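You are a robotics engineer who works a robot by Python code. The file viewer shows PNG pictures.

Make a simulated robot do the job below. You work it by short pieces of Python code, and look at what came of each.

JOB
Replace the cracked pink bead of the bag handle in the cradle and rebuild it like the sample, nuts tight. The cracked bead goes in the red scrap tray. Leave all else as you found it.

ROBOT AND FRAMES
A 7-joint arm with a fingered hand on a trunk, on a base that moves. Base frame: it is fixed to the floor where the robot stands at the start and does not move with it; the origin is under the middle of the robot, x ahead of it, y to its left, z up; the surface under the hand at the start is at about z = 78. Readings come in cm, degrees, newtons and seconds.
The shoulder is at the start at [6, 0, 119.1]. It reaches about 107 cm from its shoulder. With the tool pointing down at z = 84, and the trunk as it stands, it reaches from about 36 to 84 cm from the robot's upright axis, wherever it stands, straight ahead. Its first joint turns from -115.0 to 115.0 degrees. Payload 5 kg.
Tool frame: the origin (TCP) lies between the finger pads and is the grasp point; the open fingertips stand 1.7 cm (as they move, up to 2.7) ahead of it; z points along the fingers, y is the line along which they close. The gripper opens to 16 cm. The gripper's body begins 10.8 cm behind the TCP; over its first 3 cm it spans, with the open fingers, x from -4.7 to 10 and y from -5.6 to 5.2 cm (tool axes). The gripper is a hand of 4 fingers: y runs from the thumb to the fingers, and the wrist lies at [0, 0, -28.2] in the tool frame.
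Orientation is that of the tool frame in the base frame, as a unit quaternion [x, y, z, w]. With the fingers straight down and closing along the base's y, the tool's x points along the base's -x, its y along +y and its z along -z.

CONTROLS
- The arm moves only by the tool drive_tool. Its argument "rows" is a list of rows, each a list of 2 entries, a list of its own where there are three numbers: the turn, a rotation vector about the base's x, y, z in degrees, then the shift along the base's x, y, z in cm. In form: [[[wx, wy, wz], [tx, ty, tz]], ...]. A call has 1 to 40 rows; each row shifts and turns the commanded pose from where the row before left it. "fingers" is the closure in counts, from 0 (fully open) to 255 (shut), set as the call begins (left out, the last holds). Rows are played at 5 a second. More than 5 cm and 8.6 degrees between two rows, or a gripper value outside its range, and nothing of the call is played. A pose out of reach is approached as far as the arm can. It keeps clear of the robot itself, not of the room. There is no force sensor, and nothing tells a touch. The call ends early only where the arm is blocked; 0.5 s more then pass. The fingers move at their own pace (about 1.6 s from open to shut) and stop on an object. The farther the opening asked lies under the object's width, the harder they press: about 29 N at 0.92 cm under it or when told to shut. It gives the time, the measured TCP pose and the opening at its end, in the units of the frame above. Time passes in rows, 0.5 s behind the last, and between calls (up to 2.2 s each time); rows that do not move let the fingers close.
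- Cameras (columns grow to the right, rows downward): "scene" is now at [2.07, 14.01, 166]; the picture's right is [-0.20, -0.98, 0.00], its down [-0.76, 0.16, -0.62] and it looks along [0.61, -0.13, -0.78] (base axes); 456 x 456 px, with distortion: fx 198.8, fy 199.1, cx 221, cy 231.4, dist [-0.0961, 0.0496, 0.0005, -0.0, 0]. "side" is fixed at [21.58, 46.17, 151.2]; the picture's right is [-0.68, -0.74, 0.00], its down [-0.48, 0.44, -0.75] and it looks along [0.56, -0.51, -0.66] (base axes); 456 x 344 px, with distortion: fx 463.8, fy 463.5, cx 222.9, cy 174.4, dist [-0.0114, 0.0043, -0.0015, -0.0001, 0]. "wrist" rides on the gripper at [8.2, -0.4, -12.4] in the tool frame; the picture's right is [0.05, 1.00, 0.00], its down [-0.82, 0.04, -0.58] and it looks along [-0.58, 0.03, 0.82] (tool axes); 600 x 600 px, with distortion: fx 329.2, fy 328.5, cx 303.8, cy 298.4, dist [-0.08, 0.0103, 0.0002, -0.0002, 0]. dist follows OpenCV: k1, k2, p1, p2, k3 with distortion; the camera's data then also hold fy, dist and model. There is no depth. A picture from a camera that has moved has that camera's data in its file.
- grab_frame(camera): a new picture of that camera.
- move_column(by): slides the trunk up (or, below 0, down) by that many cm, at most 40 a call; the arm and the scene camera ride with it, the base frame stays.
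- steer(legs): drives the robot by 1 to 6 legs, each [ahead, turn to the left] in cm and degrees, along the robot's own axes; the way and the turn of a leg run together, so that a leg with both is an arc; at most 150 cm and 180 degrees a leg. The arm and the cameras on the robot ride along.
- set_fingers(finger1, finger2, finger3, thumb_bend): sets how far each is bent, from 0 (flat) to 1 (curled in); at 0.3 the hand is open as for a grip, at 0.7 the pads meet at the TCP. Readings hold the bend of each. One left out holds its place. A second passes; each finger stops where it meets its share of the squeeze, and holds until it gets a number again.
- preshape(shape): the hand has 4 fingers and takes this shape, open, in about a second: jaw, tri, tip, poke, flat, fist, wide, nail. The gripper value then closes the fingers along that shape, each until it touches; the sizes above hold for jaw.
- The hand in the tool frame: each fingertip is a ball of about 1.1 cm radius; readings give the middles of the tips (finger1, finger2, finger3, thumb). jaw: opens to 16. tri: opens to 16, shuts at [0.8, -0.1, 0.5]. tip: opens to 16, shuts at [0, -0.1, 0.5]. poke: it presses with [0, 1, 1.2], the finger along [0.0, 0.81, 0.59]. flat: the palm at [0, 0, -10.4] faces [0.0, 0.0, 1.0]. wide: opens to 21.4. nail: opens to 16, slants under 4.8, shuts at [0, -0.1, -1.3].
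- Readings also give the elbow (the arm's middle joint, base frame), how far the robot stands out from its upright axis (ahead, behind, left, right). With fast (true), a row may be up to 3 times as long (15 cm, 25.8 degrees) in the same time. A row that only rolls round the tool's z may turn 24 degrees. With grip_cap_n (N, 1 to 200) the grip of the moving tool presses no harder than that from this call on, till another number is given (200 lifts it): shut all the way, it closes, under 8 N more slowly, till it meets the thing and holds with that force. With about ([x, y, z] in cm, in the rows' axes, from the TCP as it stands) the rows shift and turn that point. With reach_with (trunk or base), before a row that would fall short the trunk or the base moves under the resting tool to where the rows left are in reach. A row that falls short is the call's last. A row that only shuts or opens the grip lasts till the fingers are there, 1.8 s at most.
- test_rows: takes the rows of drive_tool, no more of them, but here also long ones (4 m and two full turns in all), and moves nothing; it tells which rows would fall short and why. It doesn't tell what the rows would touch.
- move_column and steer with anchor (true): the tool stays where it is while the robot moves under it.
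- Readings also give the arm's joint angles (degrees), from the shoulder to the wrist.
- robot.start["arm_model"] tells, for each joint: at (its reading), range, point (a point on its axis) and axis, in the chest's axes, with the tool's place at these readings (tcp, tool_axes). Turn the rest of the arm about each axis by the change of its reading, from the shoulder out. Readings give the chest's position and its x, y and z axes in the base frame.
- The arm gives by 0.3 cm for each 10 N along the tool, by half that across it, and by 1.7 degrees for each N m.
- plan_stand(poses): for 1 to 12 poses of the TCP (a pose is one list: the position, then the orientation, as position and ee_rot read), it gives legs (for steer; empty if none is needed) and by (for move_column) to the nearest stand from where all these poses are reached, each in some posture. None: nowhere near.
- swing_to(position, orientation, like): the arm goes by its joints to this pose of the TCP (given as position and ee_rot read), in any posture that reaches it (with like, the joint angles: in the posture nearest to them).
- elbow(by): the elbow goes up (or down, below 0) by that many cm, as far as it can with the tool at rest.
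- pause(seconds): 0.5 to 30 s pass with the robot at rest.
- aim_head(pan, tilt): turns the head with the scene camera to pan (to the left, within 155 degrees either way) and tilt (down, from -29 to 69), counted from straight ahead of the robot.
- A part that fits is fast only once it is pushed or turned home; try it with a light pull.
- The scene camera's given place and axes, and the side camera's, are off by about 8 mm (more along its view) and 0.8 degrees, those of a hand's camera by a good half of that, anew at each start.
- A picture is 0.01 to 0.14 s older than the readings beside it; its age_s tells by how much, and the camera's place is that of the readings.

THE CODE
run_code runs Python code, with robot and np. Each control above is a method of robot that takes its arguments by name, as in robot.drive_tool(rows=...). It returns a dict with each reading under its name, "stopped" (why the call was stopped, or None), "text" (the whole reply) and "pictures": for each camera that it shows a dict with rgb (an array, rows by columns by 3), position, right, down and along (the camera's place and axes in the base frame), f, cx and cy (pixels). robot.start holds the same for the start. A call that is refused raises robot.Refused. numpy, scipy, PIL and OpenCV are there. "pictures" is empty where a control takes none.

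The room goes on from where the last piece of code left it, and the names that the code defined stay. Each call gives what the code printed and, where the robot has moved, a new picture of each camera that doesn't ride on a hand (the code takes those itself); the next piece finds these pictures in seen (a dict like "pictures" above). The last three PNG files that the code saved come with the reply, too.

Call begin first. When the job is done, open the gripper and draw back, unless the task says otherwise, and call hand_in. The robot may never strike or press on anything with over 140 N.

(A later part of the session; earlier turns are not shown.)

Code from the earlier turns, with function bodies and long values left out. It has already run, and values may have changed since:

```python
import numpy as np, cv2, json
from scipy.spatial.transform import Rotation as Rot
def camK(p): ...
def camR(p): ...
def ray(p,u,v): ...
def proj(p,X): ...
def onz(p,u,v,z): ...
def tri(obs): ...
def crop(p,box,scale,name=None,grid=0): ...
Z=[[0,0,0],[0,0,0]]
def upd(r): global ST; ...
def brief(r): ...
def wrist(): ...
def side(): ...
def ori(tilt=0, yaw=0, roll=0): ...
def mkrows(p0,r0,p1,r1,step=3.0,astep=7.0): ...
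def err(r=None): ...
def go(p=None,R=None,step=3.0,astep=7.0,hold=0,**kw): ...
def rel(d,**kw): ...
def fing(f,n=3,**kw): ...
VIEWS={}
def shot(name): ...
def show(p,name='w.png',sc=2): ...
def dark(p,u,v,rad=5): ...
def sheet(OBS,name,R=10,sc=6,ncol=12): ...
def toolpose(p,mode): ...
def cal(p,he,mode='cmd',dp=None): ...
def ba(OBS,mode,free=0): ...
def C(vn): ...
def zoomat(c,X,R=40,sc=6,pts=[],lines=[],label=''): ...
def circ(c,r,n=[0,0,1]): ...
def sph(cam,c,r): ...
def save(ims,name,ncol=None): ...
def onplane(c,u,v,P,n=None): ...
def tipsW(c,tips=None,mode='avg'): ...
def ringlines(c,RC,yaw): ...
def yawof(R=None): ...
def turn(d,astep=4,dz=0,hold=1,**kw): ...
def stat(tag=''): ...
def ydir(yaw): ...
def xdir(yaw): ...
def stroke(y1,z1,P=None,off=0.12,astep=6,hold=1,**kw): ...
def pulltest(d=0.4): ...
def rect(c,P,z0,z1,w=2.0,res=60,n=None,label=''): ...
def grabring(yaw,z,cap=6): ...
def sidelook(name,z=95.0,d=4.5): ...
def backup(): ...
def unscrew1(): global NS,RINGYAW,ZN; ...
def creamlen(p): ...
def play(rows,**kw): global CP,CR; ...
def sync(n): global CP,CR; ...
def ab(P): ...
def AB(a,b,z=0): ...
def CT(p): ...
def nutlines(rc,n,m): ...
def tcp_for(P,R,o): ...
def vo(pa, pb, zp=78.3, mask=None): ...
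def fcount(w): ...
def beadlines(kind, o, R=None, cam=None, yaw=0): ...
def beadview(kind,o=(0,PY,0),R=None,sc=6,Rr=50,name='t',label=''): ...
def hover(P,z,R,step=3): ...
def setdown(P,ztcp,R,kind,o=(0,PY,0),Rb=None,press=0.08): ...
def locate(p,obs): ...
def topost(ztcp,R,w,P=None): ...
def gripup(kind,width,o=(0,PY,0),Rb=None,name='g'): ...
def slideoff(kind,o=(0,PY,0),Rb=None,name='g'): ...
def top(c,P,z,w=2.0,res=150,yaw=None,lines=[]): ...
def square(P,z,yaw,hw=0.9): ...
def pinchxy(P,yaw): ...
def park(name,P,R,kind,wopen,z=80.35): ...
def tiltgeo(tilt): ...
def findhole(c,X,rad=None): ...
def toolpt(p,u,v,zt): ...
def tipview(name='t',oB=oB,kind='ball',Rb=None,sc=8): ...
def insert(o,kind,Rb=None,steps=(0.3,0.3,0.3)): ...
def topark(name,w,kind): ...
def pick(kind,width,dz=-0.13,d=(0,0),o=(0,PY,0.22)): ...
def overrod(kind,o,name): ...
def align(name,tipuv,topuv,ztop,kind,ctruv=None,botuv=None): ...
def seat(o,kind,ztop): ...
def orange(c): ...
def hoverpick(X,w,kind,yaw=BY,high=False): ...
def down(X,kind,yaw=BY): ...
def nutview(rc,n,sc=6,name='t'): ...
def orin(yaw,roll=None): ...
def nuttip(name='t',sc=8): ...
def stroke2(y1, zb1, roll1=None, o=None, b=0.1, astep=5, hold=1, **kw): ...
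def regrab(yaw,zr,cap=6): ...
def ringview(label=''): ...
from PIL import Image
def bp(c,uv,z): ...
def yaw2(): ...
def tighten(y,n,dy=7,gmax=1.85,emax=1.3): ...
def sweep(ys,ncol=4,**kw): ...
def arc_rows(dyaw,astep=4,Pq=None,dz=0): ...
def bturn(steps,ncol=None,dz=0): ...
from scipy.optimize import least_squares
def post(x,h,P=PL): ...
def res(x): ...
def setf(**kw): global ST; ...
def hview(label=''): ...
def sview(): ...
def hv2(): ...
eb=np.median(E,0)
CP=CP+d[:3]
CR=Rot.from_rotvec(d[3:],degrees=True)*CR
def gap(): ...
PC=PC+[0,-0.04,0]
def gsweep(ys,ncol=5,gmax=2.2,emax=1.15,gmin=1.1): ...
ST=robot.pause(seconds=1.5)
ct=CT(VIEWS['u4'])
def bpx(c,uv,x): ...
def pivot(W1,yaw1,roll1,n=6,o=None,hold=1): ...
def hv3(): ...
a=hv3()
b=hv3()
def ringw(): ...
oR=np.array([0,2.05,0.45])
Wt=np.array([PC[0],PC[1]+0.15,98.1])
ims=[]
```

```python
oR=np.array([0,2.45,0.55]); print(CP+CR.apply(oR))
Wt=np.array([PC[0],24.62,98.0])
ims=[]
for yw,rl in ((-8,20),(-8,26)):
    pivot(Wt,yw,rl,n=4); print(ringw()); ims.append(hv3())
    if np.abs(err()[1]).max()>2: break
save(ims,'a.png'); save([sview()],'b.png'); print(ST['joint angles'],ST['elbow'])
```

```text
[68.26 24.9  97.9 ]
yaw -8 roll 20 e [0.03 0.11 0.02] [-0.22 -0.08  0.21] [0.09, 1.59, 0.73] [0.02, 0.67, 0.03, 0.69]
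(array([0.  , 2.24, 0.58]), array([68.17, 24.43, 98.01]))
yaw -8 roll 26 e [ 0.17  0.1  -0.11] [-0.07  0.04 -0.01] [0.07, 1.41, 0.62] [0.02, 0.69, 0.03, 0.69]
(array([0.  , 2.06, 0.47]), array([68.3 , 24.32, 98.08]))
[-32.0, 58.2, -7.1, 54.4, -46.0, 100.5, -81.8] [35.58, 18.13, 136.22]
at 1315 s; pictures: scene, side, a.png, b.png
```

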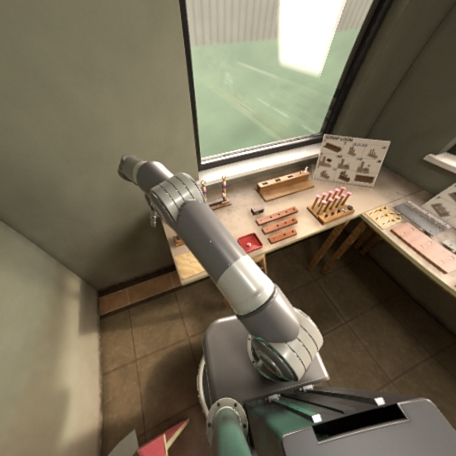

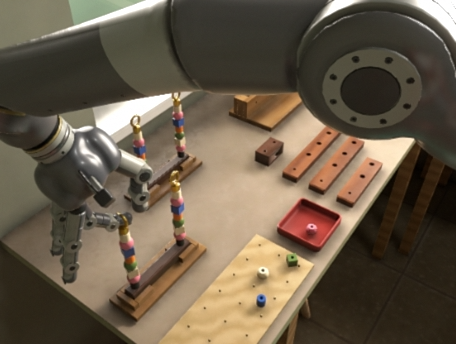

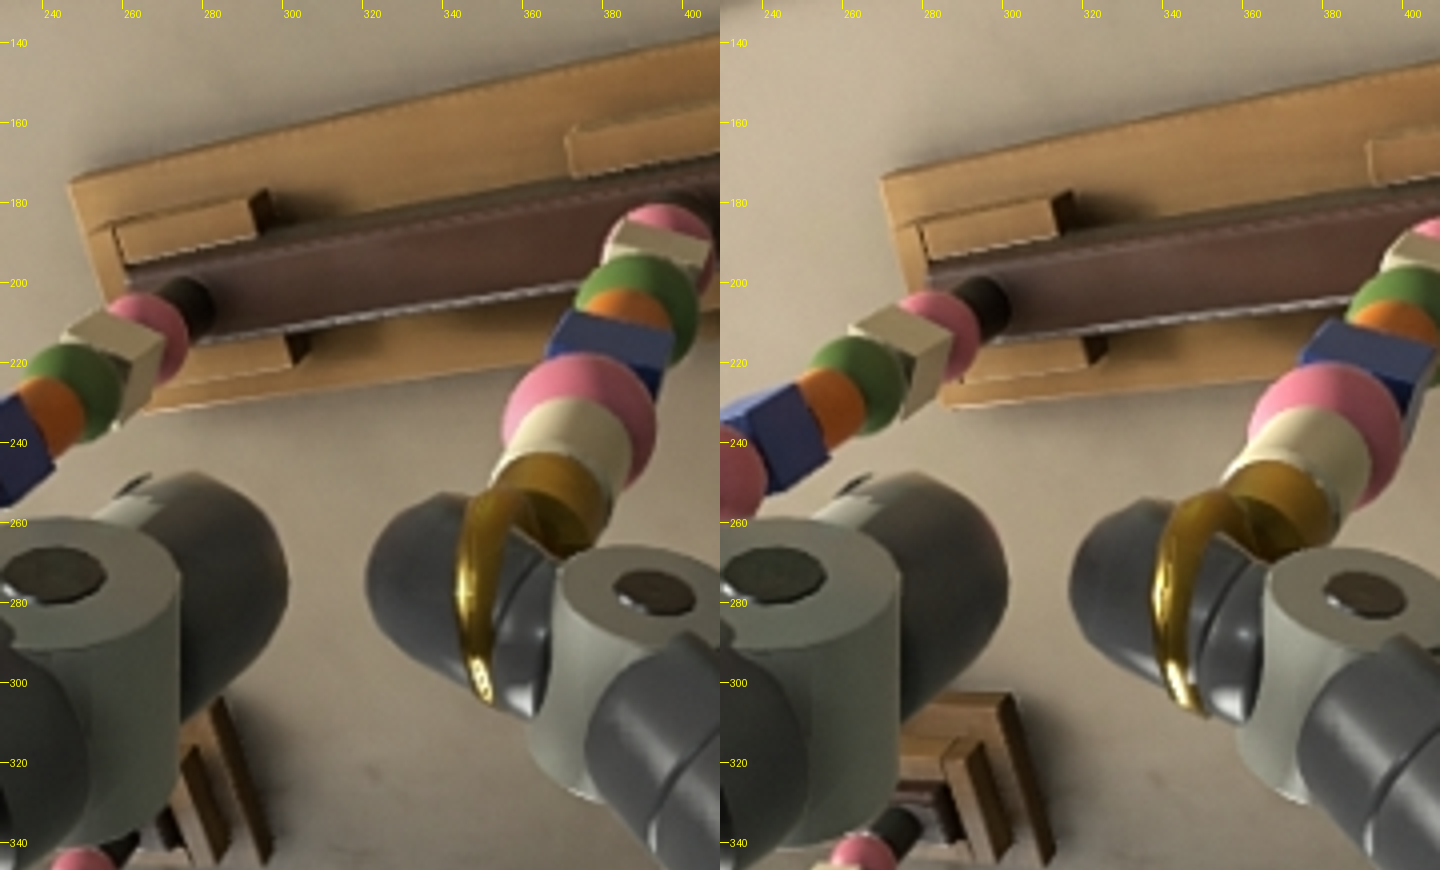

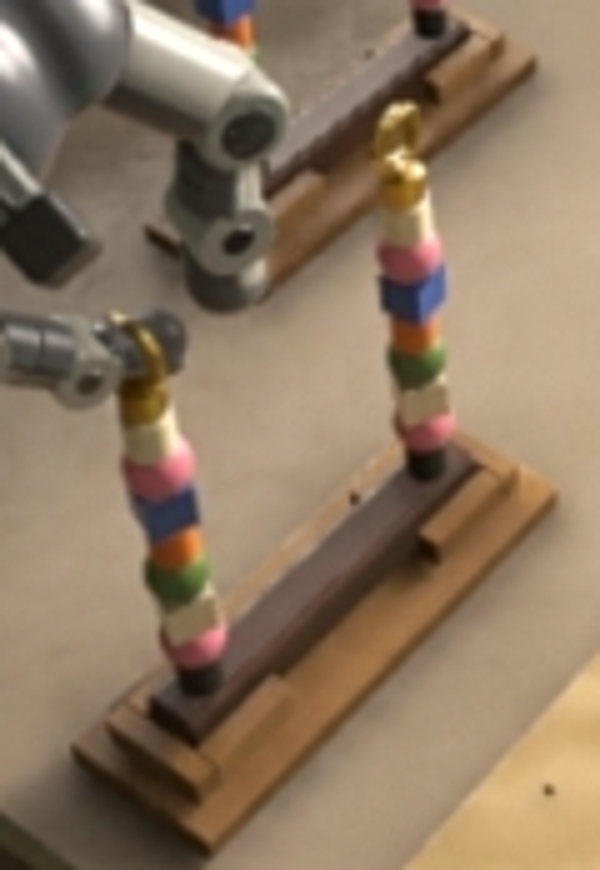

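```python
oR=np.array([0,2.0,0.25]); W0=CP+CR.apply(oR); print(W0)
def hv3():
    shot('t'); return np.array(crop(VIEWS['t'],(280,160,440,340),4,grid=20))
ims=[]
pivot(np.array([PC[0],24.45,W0[2]-0.15]),-8,31,n=4); ims.append(hv3())
for i in range(2):
    rel(0.3*ydir(-8),step=0.1,hold=1); stat(); ims.append(hv3())
save(ims,'a.png'); save([sview()],'b.png'); print(ST['joint angles'],ST['elbow'])
```

```text
[68.17 24.35 98.47]
yaw -8 roll 31 e [ 0.12  0.18 -0.04] [-0.18 -0.16  0.07] [0.03, 1.25, 0.68] [0.02, 0.69, 0.03, 0.69]
 yaw -8.0 cp [68.03 23.18 99.56] e [ 0.14  0.09 -0.11] [-0.18 -0.16  0.07] w 0.61 tips [-0.05, 1.34, 0.55] [0.0, -1.54, 0.46] q7 -84.9
 yaw -8.0 cp [68.07 23.48 99.56] e [-0.01  0.11 -0.02] [-0.29 -0.15  0.08] w 0.72 tips [-0.02, 1.47, 0.65] [0.0, -1.54, 0.46] q7 -85.2
[-34.7, 62.8, -9.8, 47.5, -50.7, 108.4, -85.2] [36.16, 19.99, 133.27]
at 1318 s; pictures: scene, side, a.png, b.png
```

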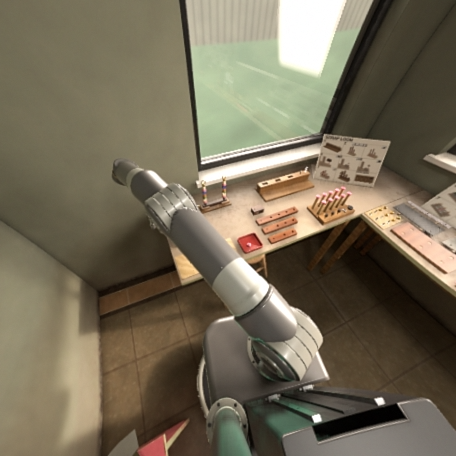

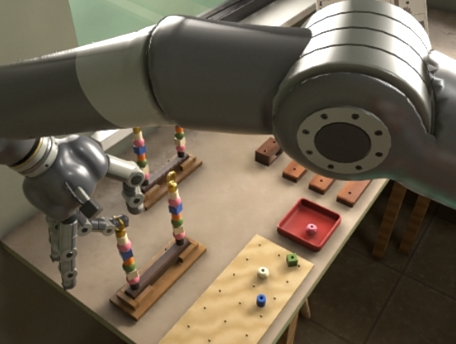

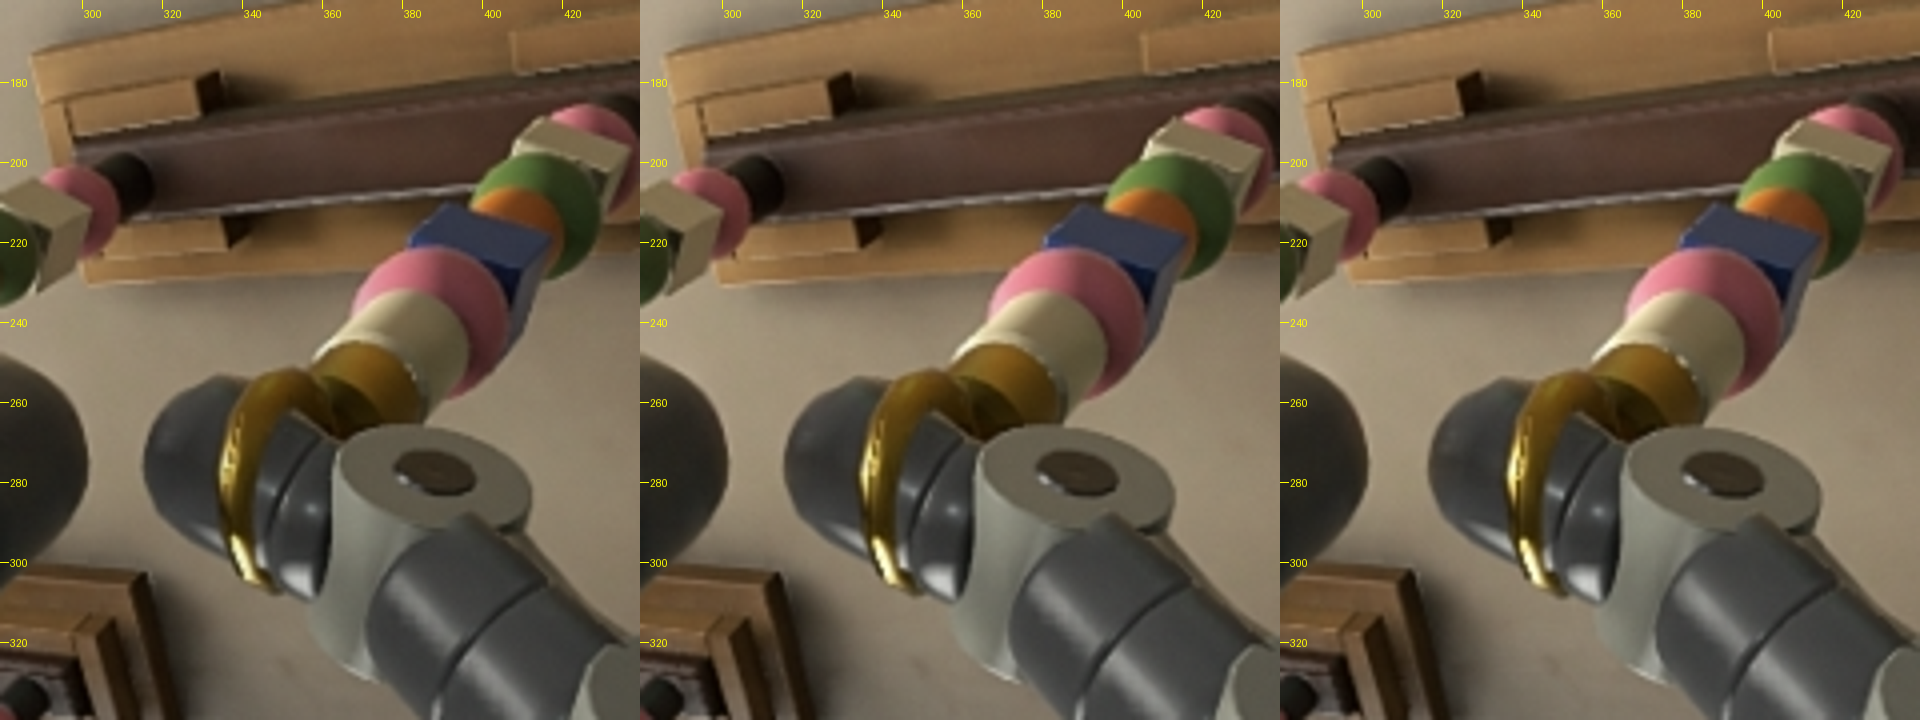

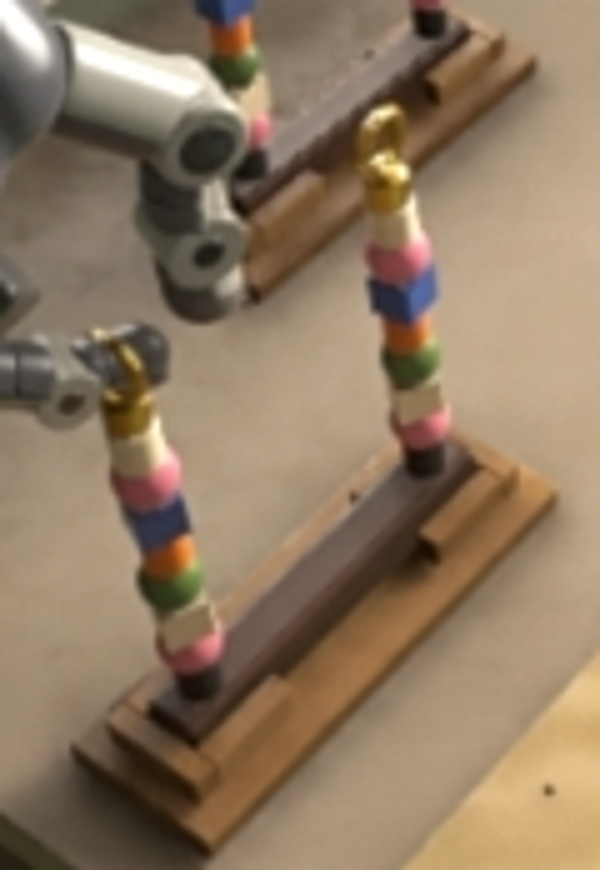

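```python
oR=np.array([0,1.95,0.25]); print(CP+CR.apply(oR))
def spin_rows(ang,axis,astep=5,o=None):
    o=oR if o is None else o
    W=CP+CR.apply(o); n=int(np.ceil(abs(ang)/astep)); Rr=Rot.from_rotvec(np.array(axis)*ang/n,degrees=True); p=CP.copy(); rows=[]
    for i in range(n):
        q=W+Rr.apply(p-W); rows.append([(np.array(axis)*ang/n).tolist(),(q-p).tolist()]); p=q
    return rows
AX=ydir(-8)
print(robot.test_rows(rows=spin_rows(-35,AX))['text'])
ims=[hv3()]
for a in (-10,-10):
    play(spin_rows(a,AX,astep=3.4)+[Z]); stat(); ims.append(hv3())
    if np.abs(err()[1]).max()>1.5: break
save(ims,'a.png'); save([sview()],'b.png'); print(ST['joint angles'],ST['elbow'])
```

```text
[68.29 25.01 98.34]
every row is in reach
fingertips at the last pose, as now bent (base frame): [[69.5, 35.0, 93.4], [68.2, 24.5, 98.4], [74.3, 33.9, 96.8], [66.9, 22.2, 99.8]]
 yaw -14.0 cp [67.86 23.51 99.54] e [-0.01  0.22  0.06] [ 0.06  0.1  -0.12] w 0.46 tips [-0.06, 1.28, 0.63] [0.0, -1.54, 0.46] q7 -68.5
 yaw -19.6 cp [67.66 23.54 99.49] e [ 0.01  0.11 -0.03] [0.15 0.39 0.33] w 0.59 tips [0.03, 1.32, 0.59] [0.0, -1.54, 0.46] q7 -53.0
[-42.1, 52.0, -11.9, 71.2, -51.0, 81.0, -53.0] [31.06, 21.6, 140.11]
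at 1320 s; pictures: scene, side, a.png, b.png
```

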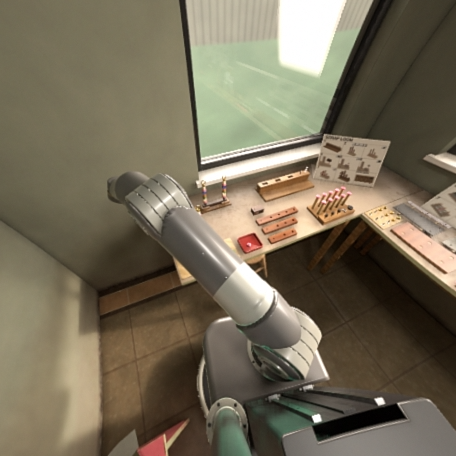

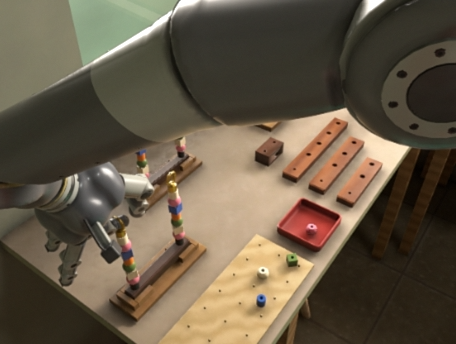

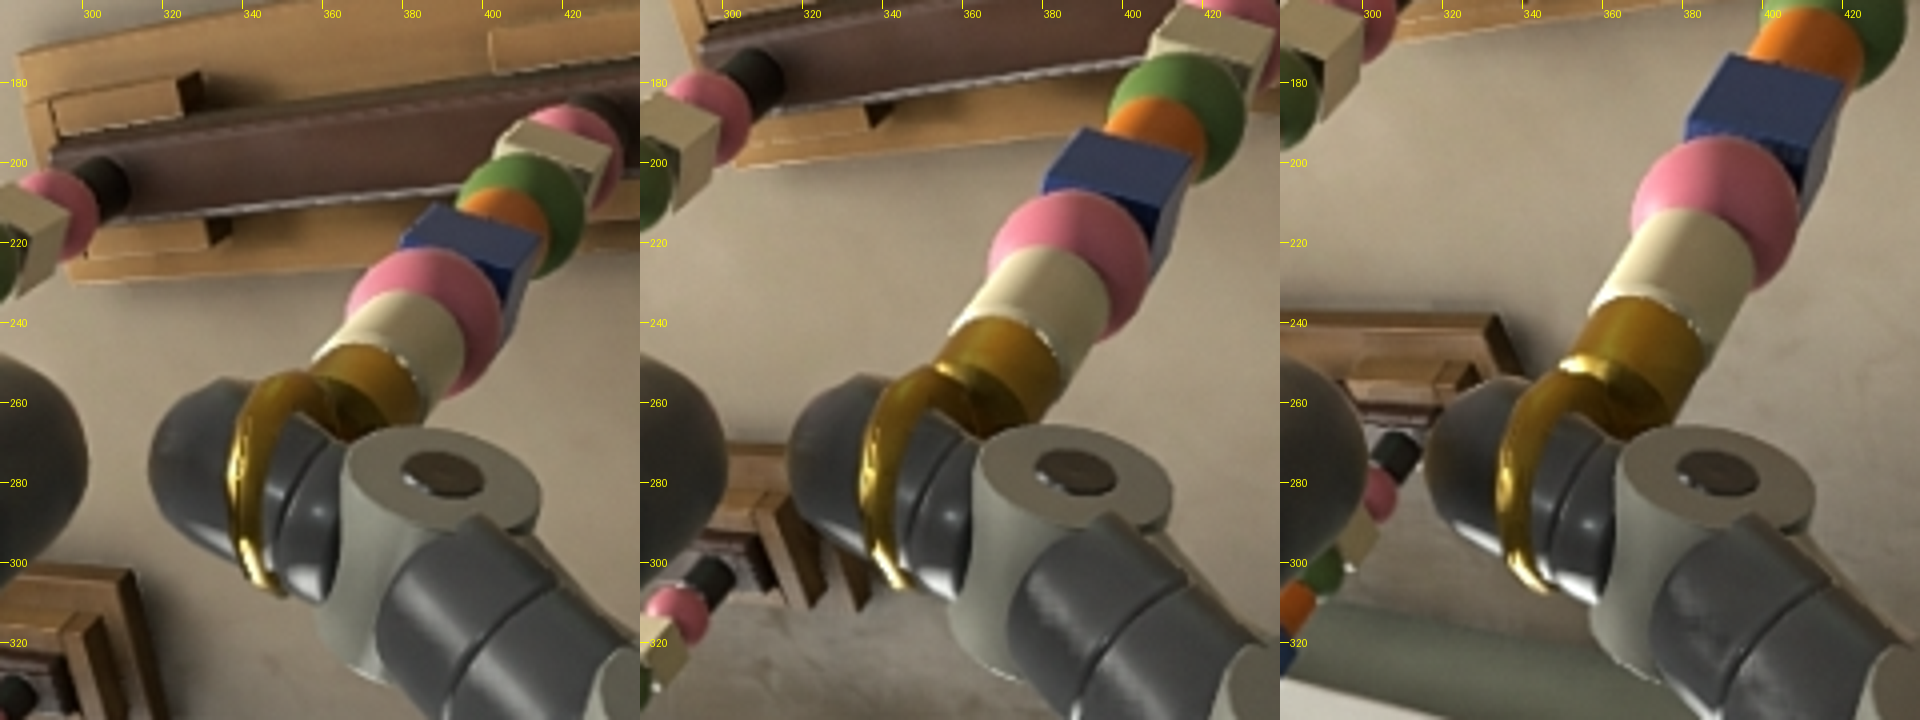

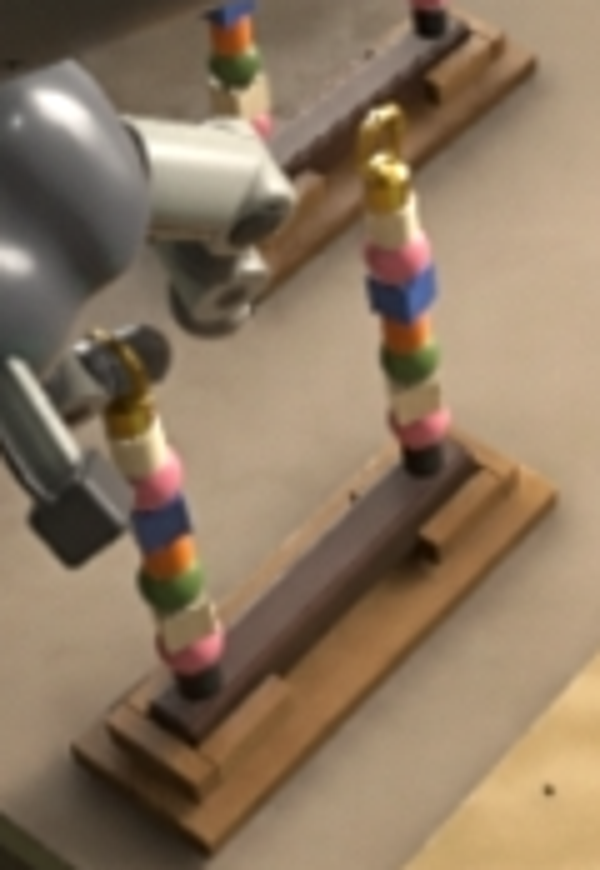

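```python
ims=[hv3()]
for k in range(2):
    play(spin_rows(20,AX,astep=4)+[Z]); e1=err(); play(spin_rows(-35,AX,astep=4)+[Z]); e2=err(); play(spin_rows(15,AX,astep=4)+[Z]); e3=err()
    print(np.round(e1[1],2),np.round(e2[1],2),np.round(e3[1],2),ST['fingertips'][1]); ims.append(hv3())
save(ims,'a.png'); save([sview()],'b.png'); print(ST['joint angles'],ST['elbow'])
```

```text
[-0.07 -0.23  0.32] [-0.45  0.14  0.11] [-0.31  0.21 -0.05] [0.04, 1.27, 0.64]
[-0.07 -0.21 -0.04] [-0.16  0.15 -0.06] [-0.27  0.18  0.32] [0.02, 1.37, 0.77]
[-43.2, 52.5, -13.7, 70.9, -50.0, 80.9, -53.3] [30.64, 21.8, 139.66]
at 1331 s; pictures: scene, side, a.png, b.png
```

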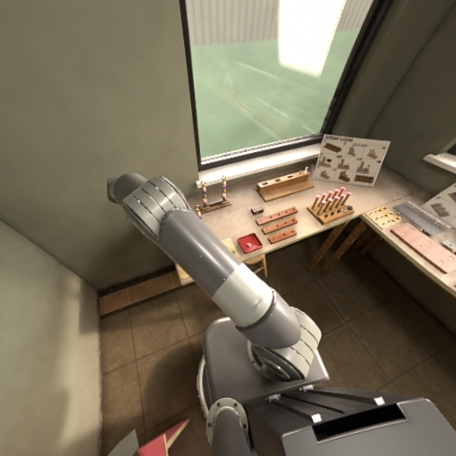

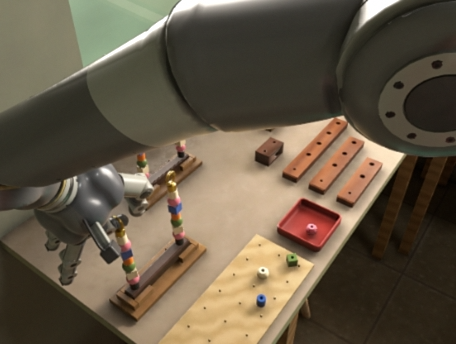

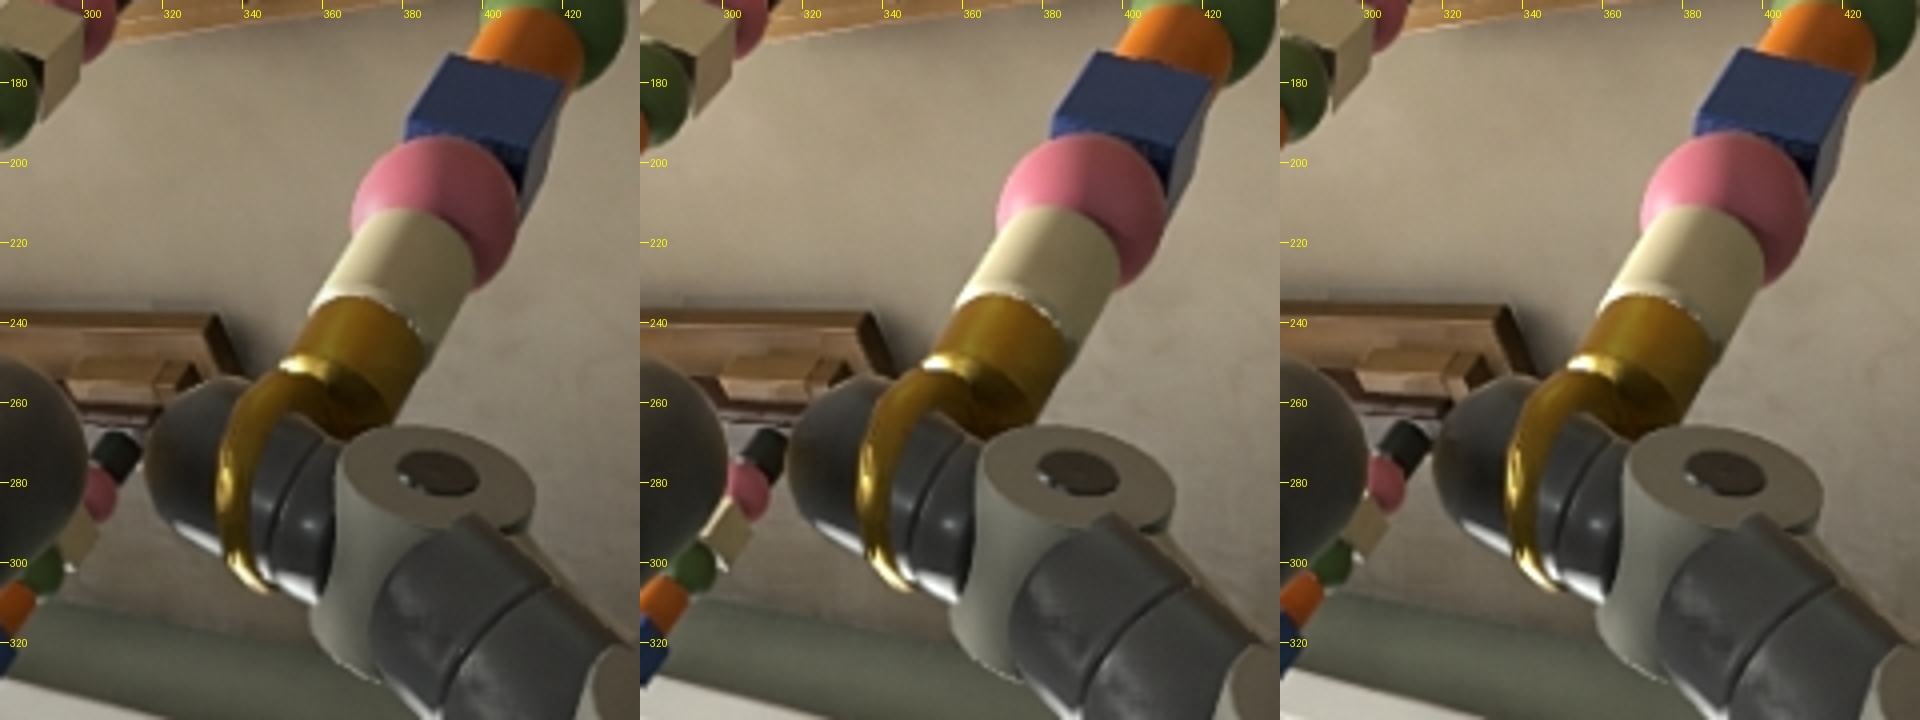

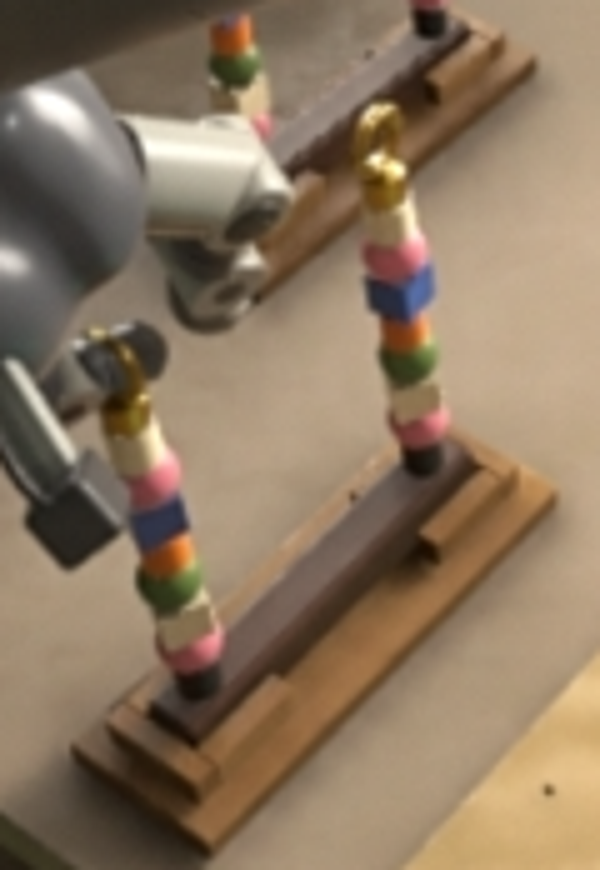

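```python
W=CP+CR.apply(oR); print(W)
rel(np.array([68.2,24.5,98.28])-W,step=0.2,hold=0)
setf(thumb_bend=0.58); stat()
print(robot.test_rows(rows=spin_rows(-41,AX))['text'])
for a in (-14,-14,-13):
    play(spin_rows(a,AX,astep=2.8)+[Z]); stat(); print(ST['elbow'],ST['joint angles'])
    if np.abs(err()[1]).max()>1.2 or np.abs(err()[0]).max()>0.5: break
shot('u5'); Image.fromarray(VIEWS['u5']['rgb']).resize((1200,1200),Image.BICUBIC).save('a.png'); save([sview()],'b.png')
```

```text
[68.29 25.01 98.34]
{'thumb_bend': 0.58} [0.02, 0.68, 0.04, 0.58] [[0.02, 1.37, 0.77], [-2.96, 12.11, -1.09], [-0.05, -3.82, 0.4]] None
 yaw -19.6 cp [67.57 23.03 99.43] e [0.04 0.11 0.09] [-0.33  0.24  0.06] w 15.15 tips [0.02, 1.37, 0.77] [-0.05, -3.82, 0.4] q7 -52.7
every row is in reach
fingertips at the last pose, as now bent (base frame): [[71.5, 34.2, 93.8], [68.2, 23.9, 98.3], [74.5, 33.3, 98.9], [65.1, 20.0, 99.7]]
 yaw -26.6 cp [67.31 23.07 99.3 ] e [0.05 0.1  0.07] [ 0.05  0.48 -0.1 ] w 15.16 tips [0.02, 1.37, 0.77] [-0.05, -3.82, 0.4] q7 -31.1
[27.44, 23.9, 141.37] [-50.4, 49.7, -18.6, 82.5, -55.2, 68.3, -31.1]
 yaw -32.1 cp [67.09 23.1  99.11] e [0.05 0.26 0.08] [-0.    0.23  0.02] w 15.16 tips [0.02, 1.37, 0.77] [-0.05, -3.82, 0.4] q7 -8.6
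[24.17, 26.86, 140.76] [-59.3, 51.3, -25.4, 90.0, -63.4, 61.1, -8.6]
 yaw -35.7 cp [66.93 23.12 98.89] e [-0.03  0.25  0.16] [ 0.03 -0.09  0.34] w 15.16 tips [0.02, 1.37, 0.77] [-0.05, -3.82, 0.4] q7 11.2
[21.53, 30.74, 137.99] [-67.2, 56.4, -32.0, 93.9, -70.9, 59.0, 11.2]
at 1337 s; pictures: scene, side, a.png, b.png
```

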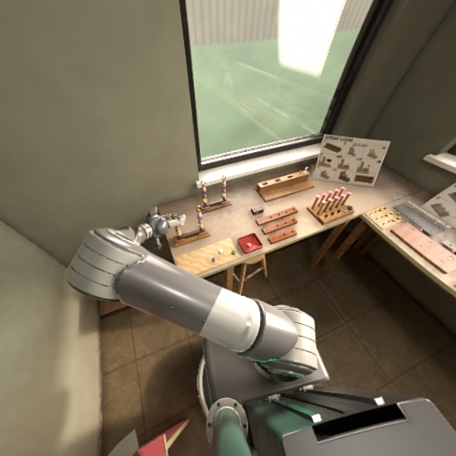

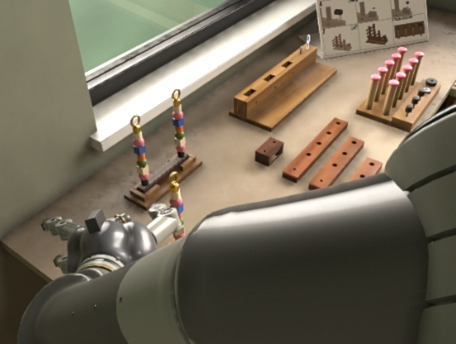

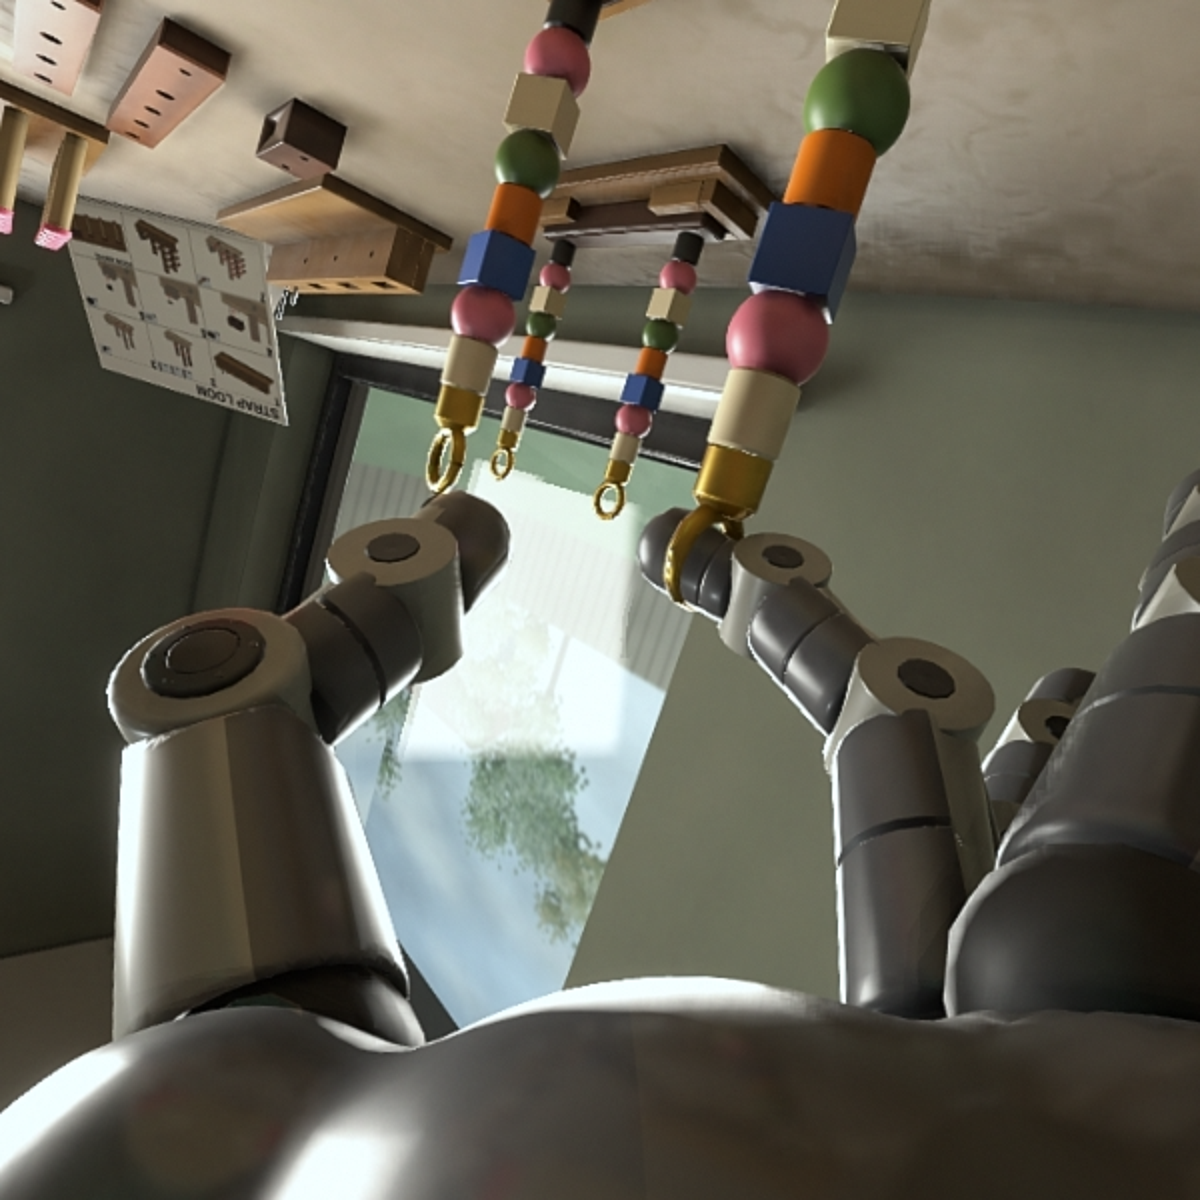

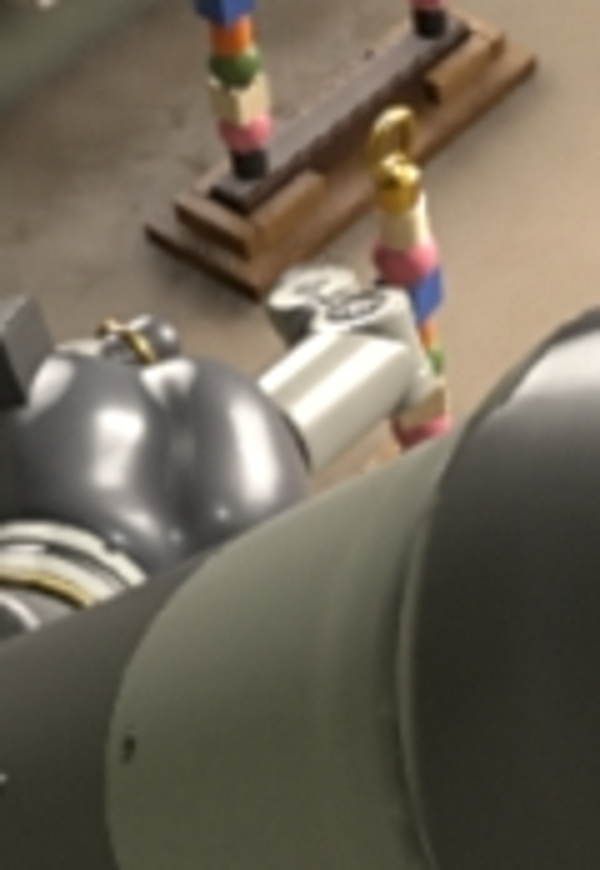

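```python
ct=CT(VIEWS['u5']); dn=CR.inv().apply([0,0,-1]); a_t=CR.inv().apply(AX); print(dn,a_t)
obsL={1.9:(367,240),3.37:(377,206),5.17:(389,168.5),10.6:(428.5,50)}
def rs(x): return np.concatenate([proj(ct,x+L*dn)[0]-(np.array(uv)-0.25) for L,uv in obsL.items()])
f=least_squares(rs,[0,1.95,0.25]); cR=f.x; print(np.round(cR,2),np.round(rs(cR),1))
for y in np.arange(6,2.9,-0.5):
    p=np.array([3,y,0.7]); v=p-cR; L=v@dn; n=v-L*dn; print(y,'L %.2f dist %.2f angle to axis %.0f'%(L,np.linalg.norm(n),np.degrees(np.arccos(n@a_t/np.linalg.norm(n)))))
setf(finger1=0.46); ST=robot.pause(seconds=3.5); stat(); print(ST['fingertips'],ST['bend'])
shot('t'); Image.fromarray(VIEWS['t']['rgb'][120:380,280:540]).resize((1040,1040),Image.BICUBIC).save('a.png')
```

```text
[0.87 0.25 0.42] [-0.    0.86 -0.52]
[0.12 2.15 0.2 ] [-0.3 -1.4 -0.   1.5  0.7  0.3 -0.4 -0.4]
6.0 L 3.69 dist 3.13 angle to axis 13
5.5 L 3.56 dist 2.66 angle to axis 11
5.0 L 3.44 dist 2.21 angle to axis 7
4.5 L 3.31 dist 1.76 angle to axis 1
4.0 L 3.19 dist 1.34 angle to axis 8
3.5 L 3.06 dist 0.99 angle to axis 24
3.0 L 2.94 dist 0.79 angle to axis 53
{'finger1': 0.46} [0.31, 0.68, 0.04, 0.57] [[0.02, 1.37, 0.77], [-2.96, 12.11, -1.09], [-0.05, -3.82, 0.4]] None
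 yaw -35.7 cp [66.93 23.12 98.89] e [-0.02  0.26  0.16] [-0.03 -0.01  0.02] w 8.64 tips [0.02, 1.37, 0.77] [-0.05, -3.82, 0.4] q7 11.2
[[2.95, 5.86, 0.63], [0.02, 1.37, 0.77], [-2.96, 12.11, -1.09], [-0.05, -3.82, 0.4]] [0.46, 0.68, 0.04, 0.57]
at 1342 s; pictures: scene, side, a.png
```

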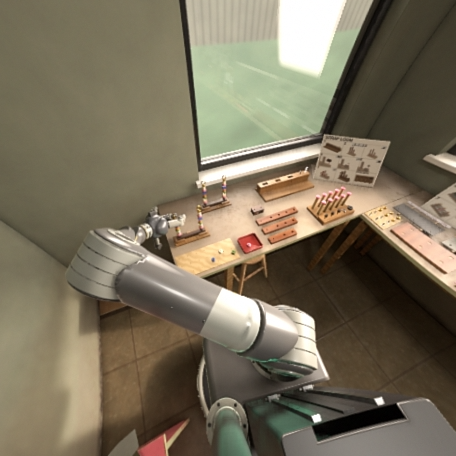

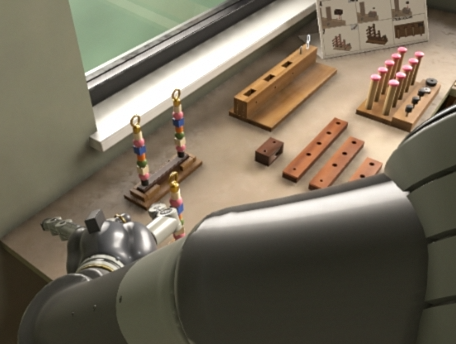

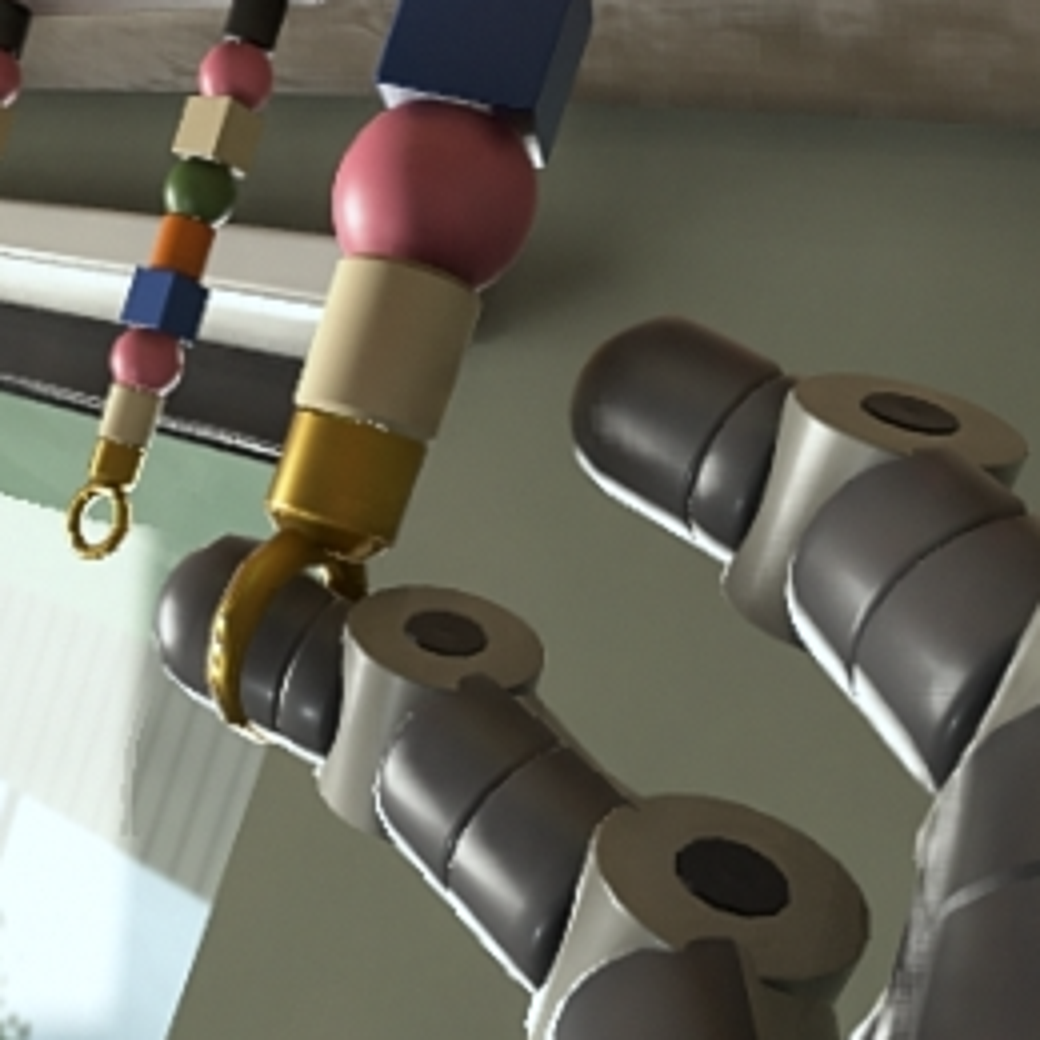

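```python
def hv4():
    shot('t'); return np.array(crop(VIEWS['t'],(295,130,455,340),4,grid=20))
def st2(tag=''):
    e=err(); print(tag,np.round(e[0],2),np.round(e[1],2),ST['fingertips'][0],ST['fingertips'][1],ST['bend'])
ims=[]
for b in (0.515,0.535,0.55):
    ST=robot.set_fingers(finger1=b); st2(b); ims.append(hv4())
save(ims,'a.png')
```

```text
0.515 [-0.02  0.26  0.16] [-0.03 -0.01  0.02] [2.99, 4.89, 0.63] [0.02, 1.37, 0.77] [0.51, 0.68, 0.04, 0.57]
0.535 [-0.02  0.26  0.16] [-0.03 -0.01  0.02] [3.03, 4.53, 0.55] [0.02, 1.37, 0.77] [0.53, 0.68, 0.04, 0.57]
0.55 [-0.02  0.23  0.08] [-0.21 -0.01  0.04] [3.02, 4.07, 0.62] [-0.07, 1.62, 0.71] [0.55, 0.67, 0.04, 0.57]
at 1345 s; pictures: scene, side, a.png
```

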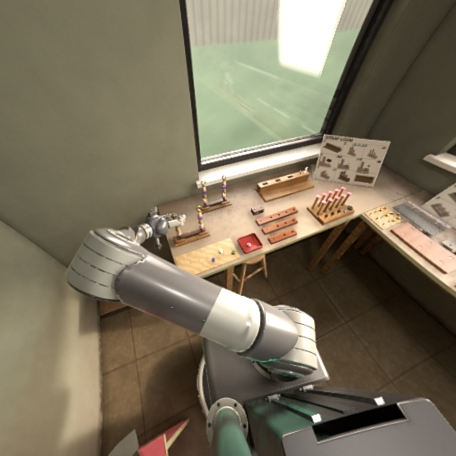

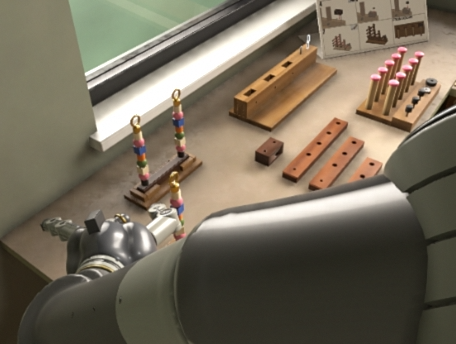

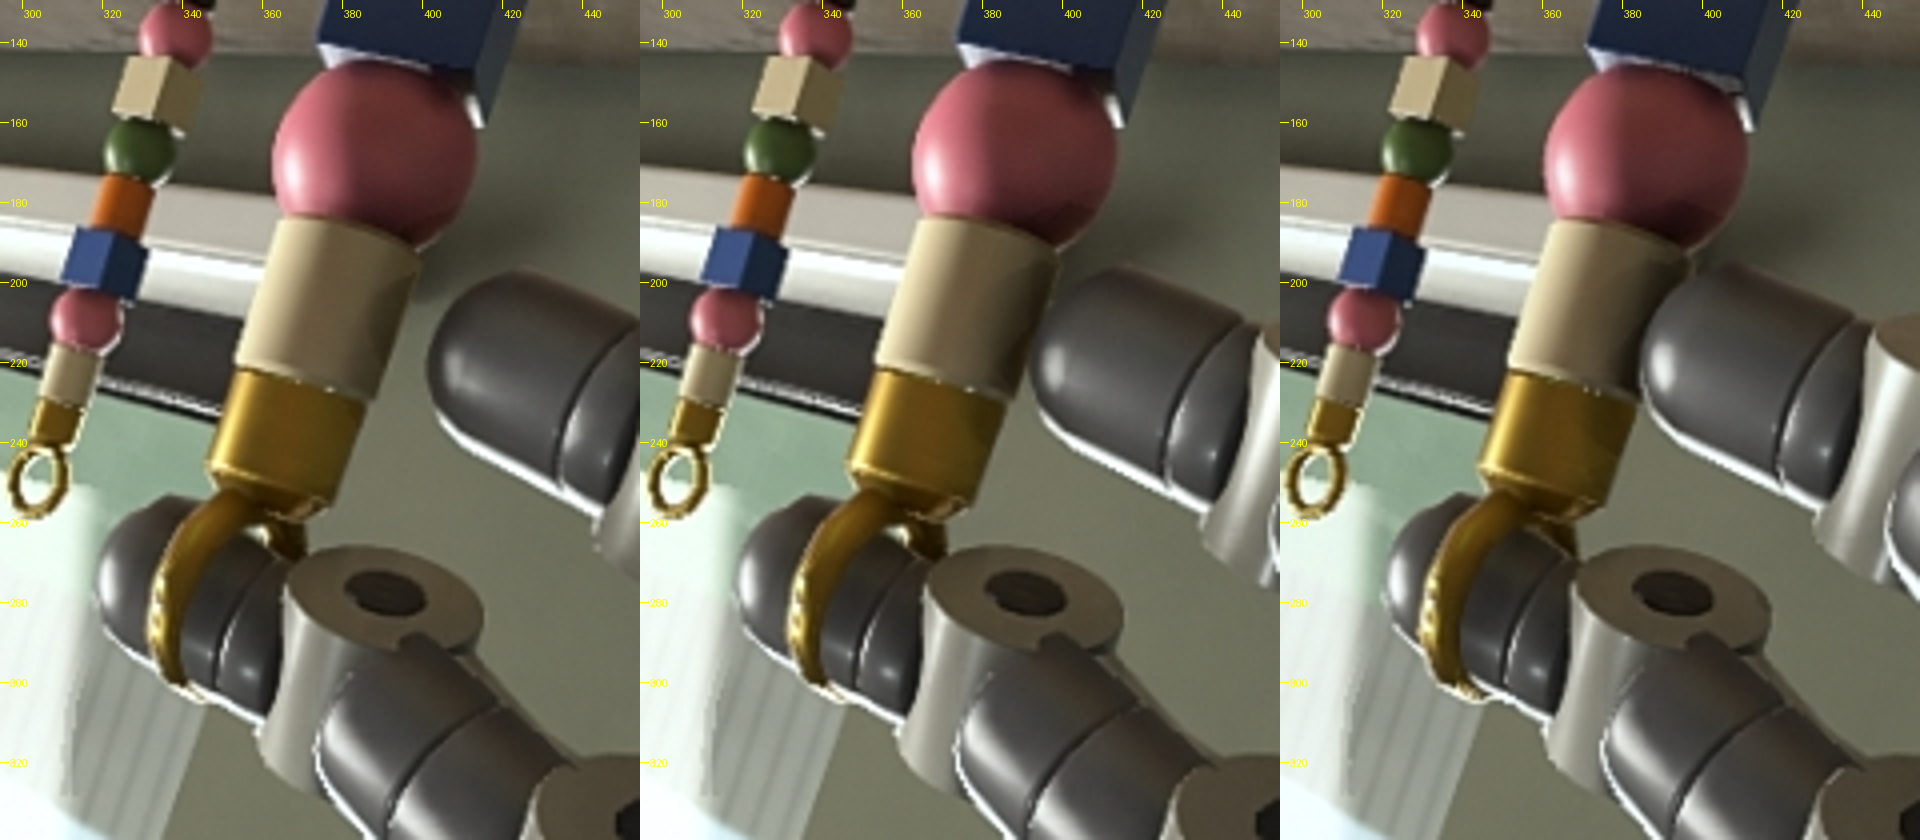

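```python
ims=[]
for b in (0.565,0.58):
    rel(0.25*AX,step=0.15,hold=0)
    ST=robot.set_fingers(finger1=b); st2(b); ims.append(hv4())
save(ims,'a.png'); save([sview()],'b.png')
```

```text
0.565 [-0.07  0.1  -0.03] [-0.21 -0.01  0.04] [3.03, 3.89, 0.58] [0.11, 1.55, 0.65] [0.56, 0.67, 0.04, 0.57]
0.58 [0.06 0.05 0.05] [-0.49 -0.17  0.21] [2.95, 3.71, 0.51] [0.03, 1.36, 0.75] [0.57, 0.68, 0.04, 0.57]
at 1350 s; pictures: scene, side, a.png, b.png
```

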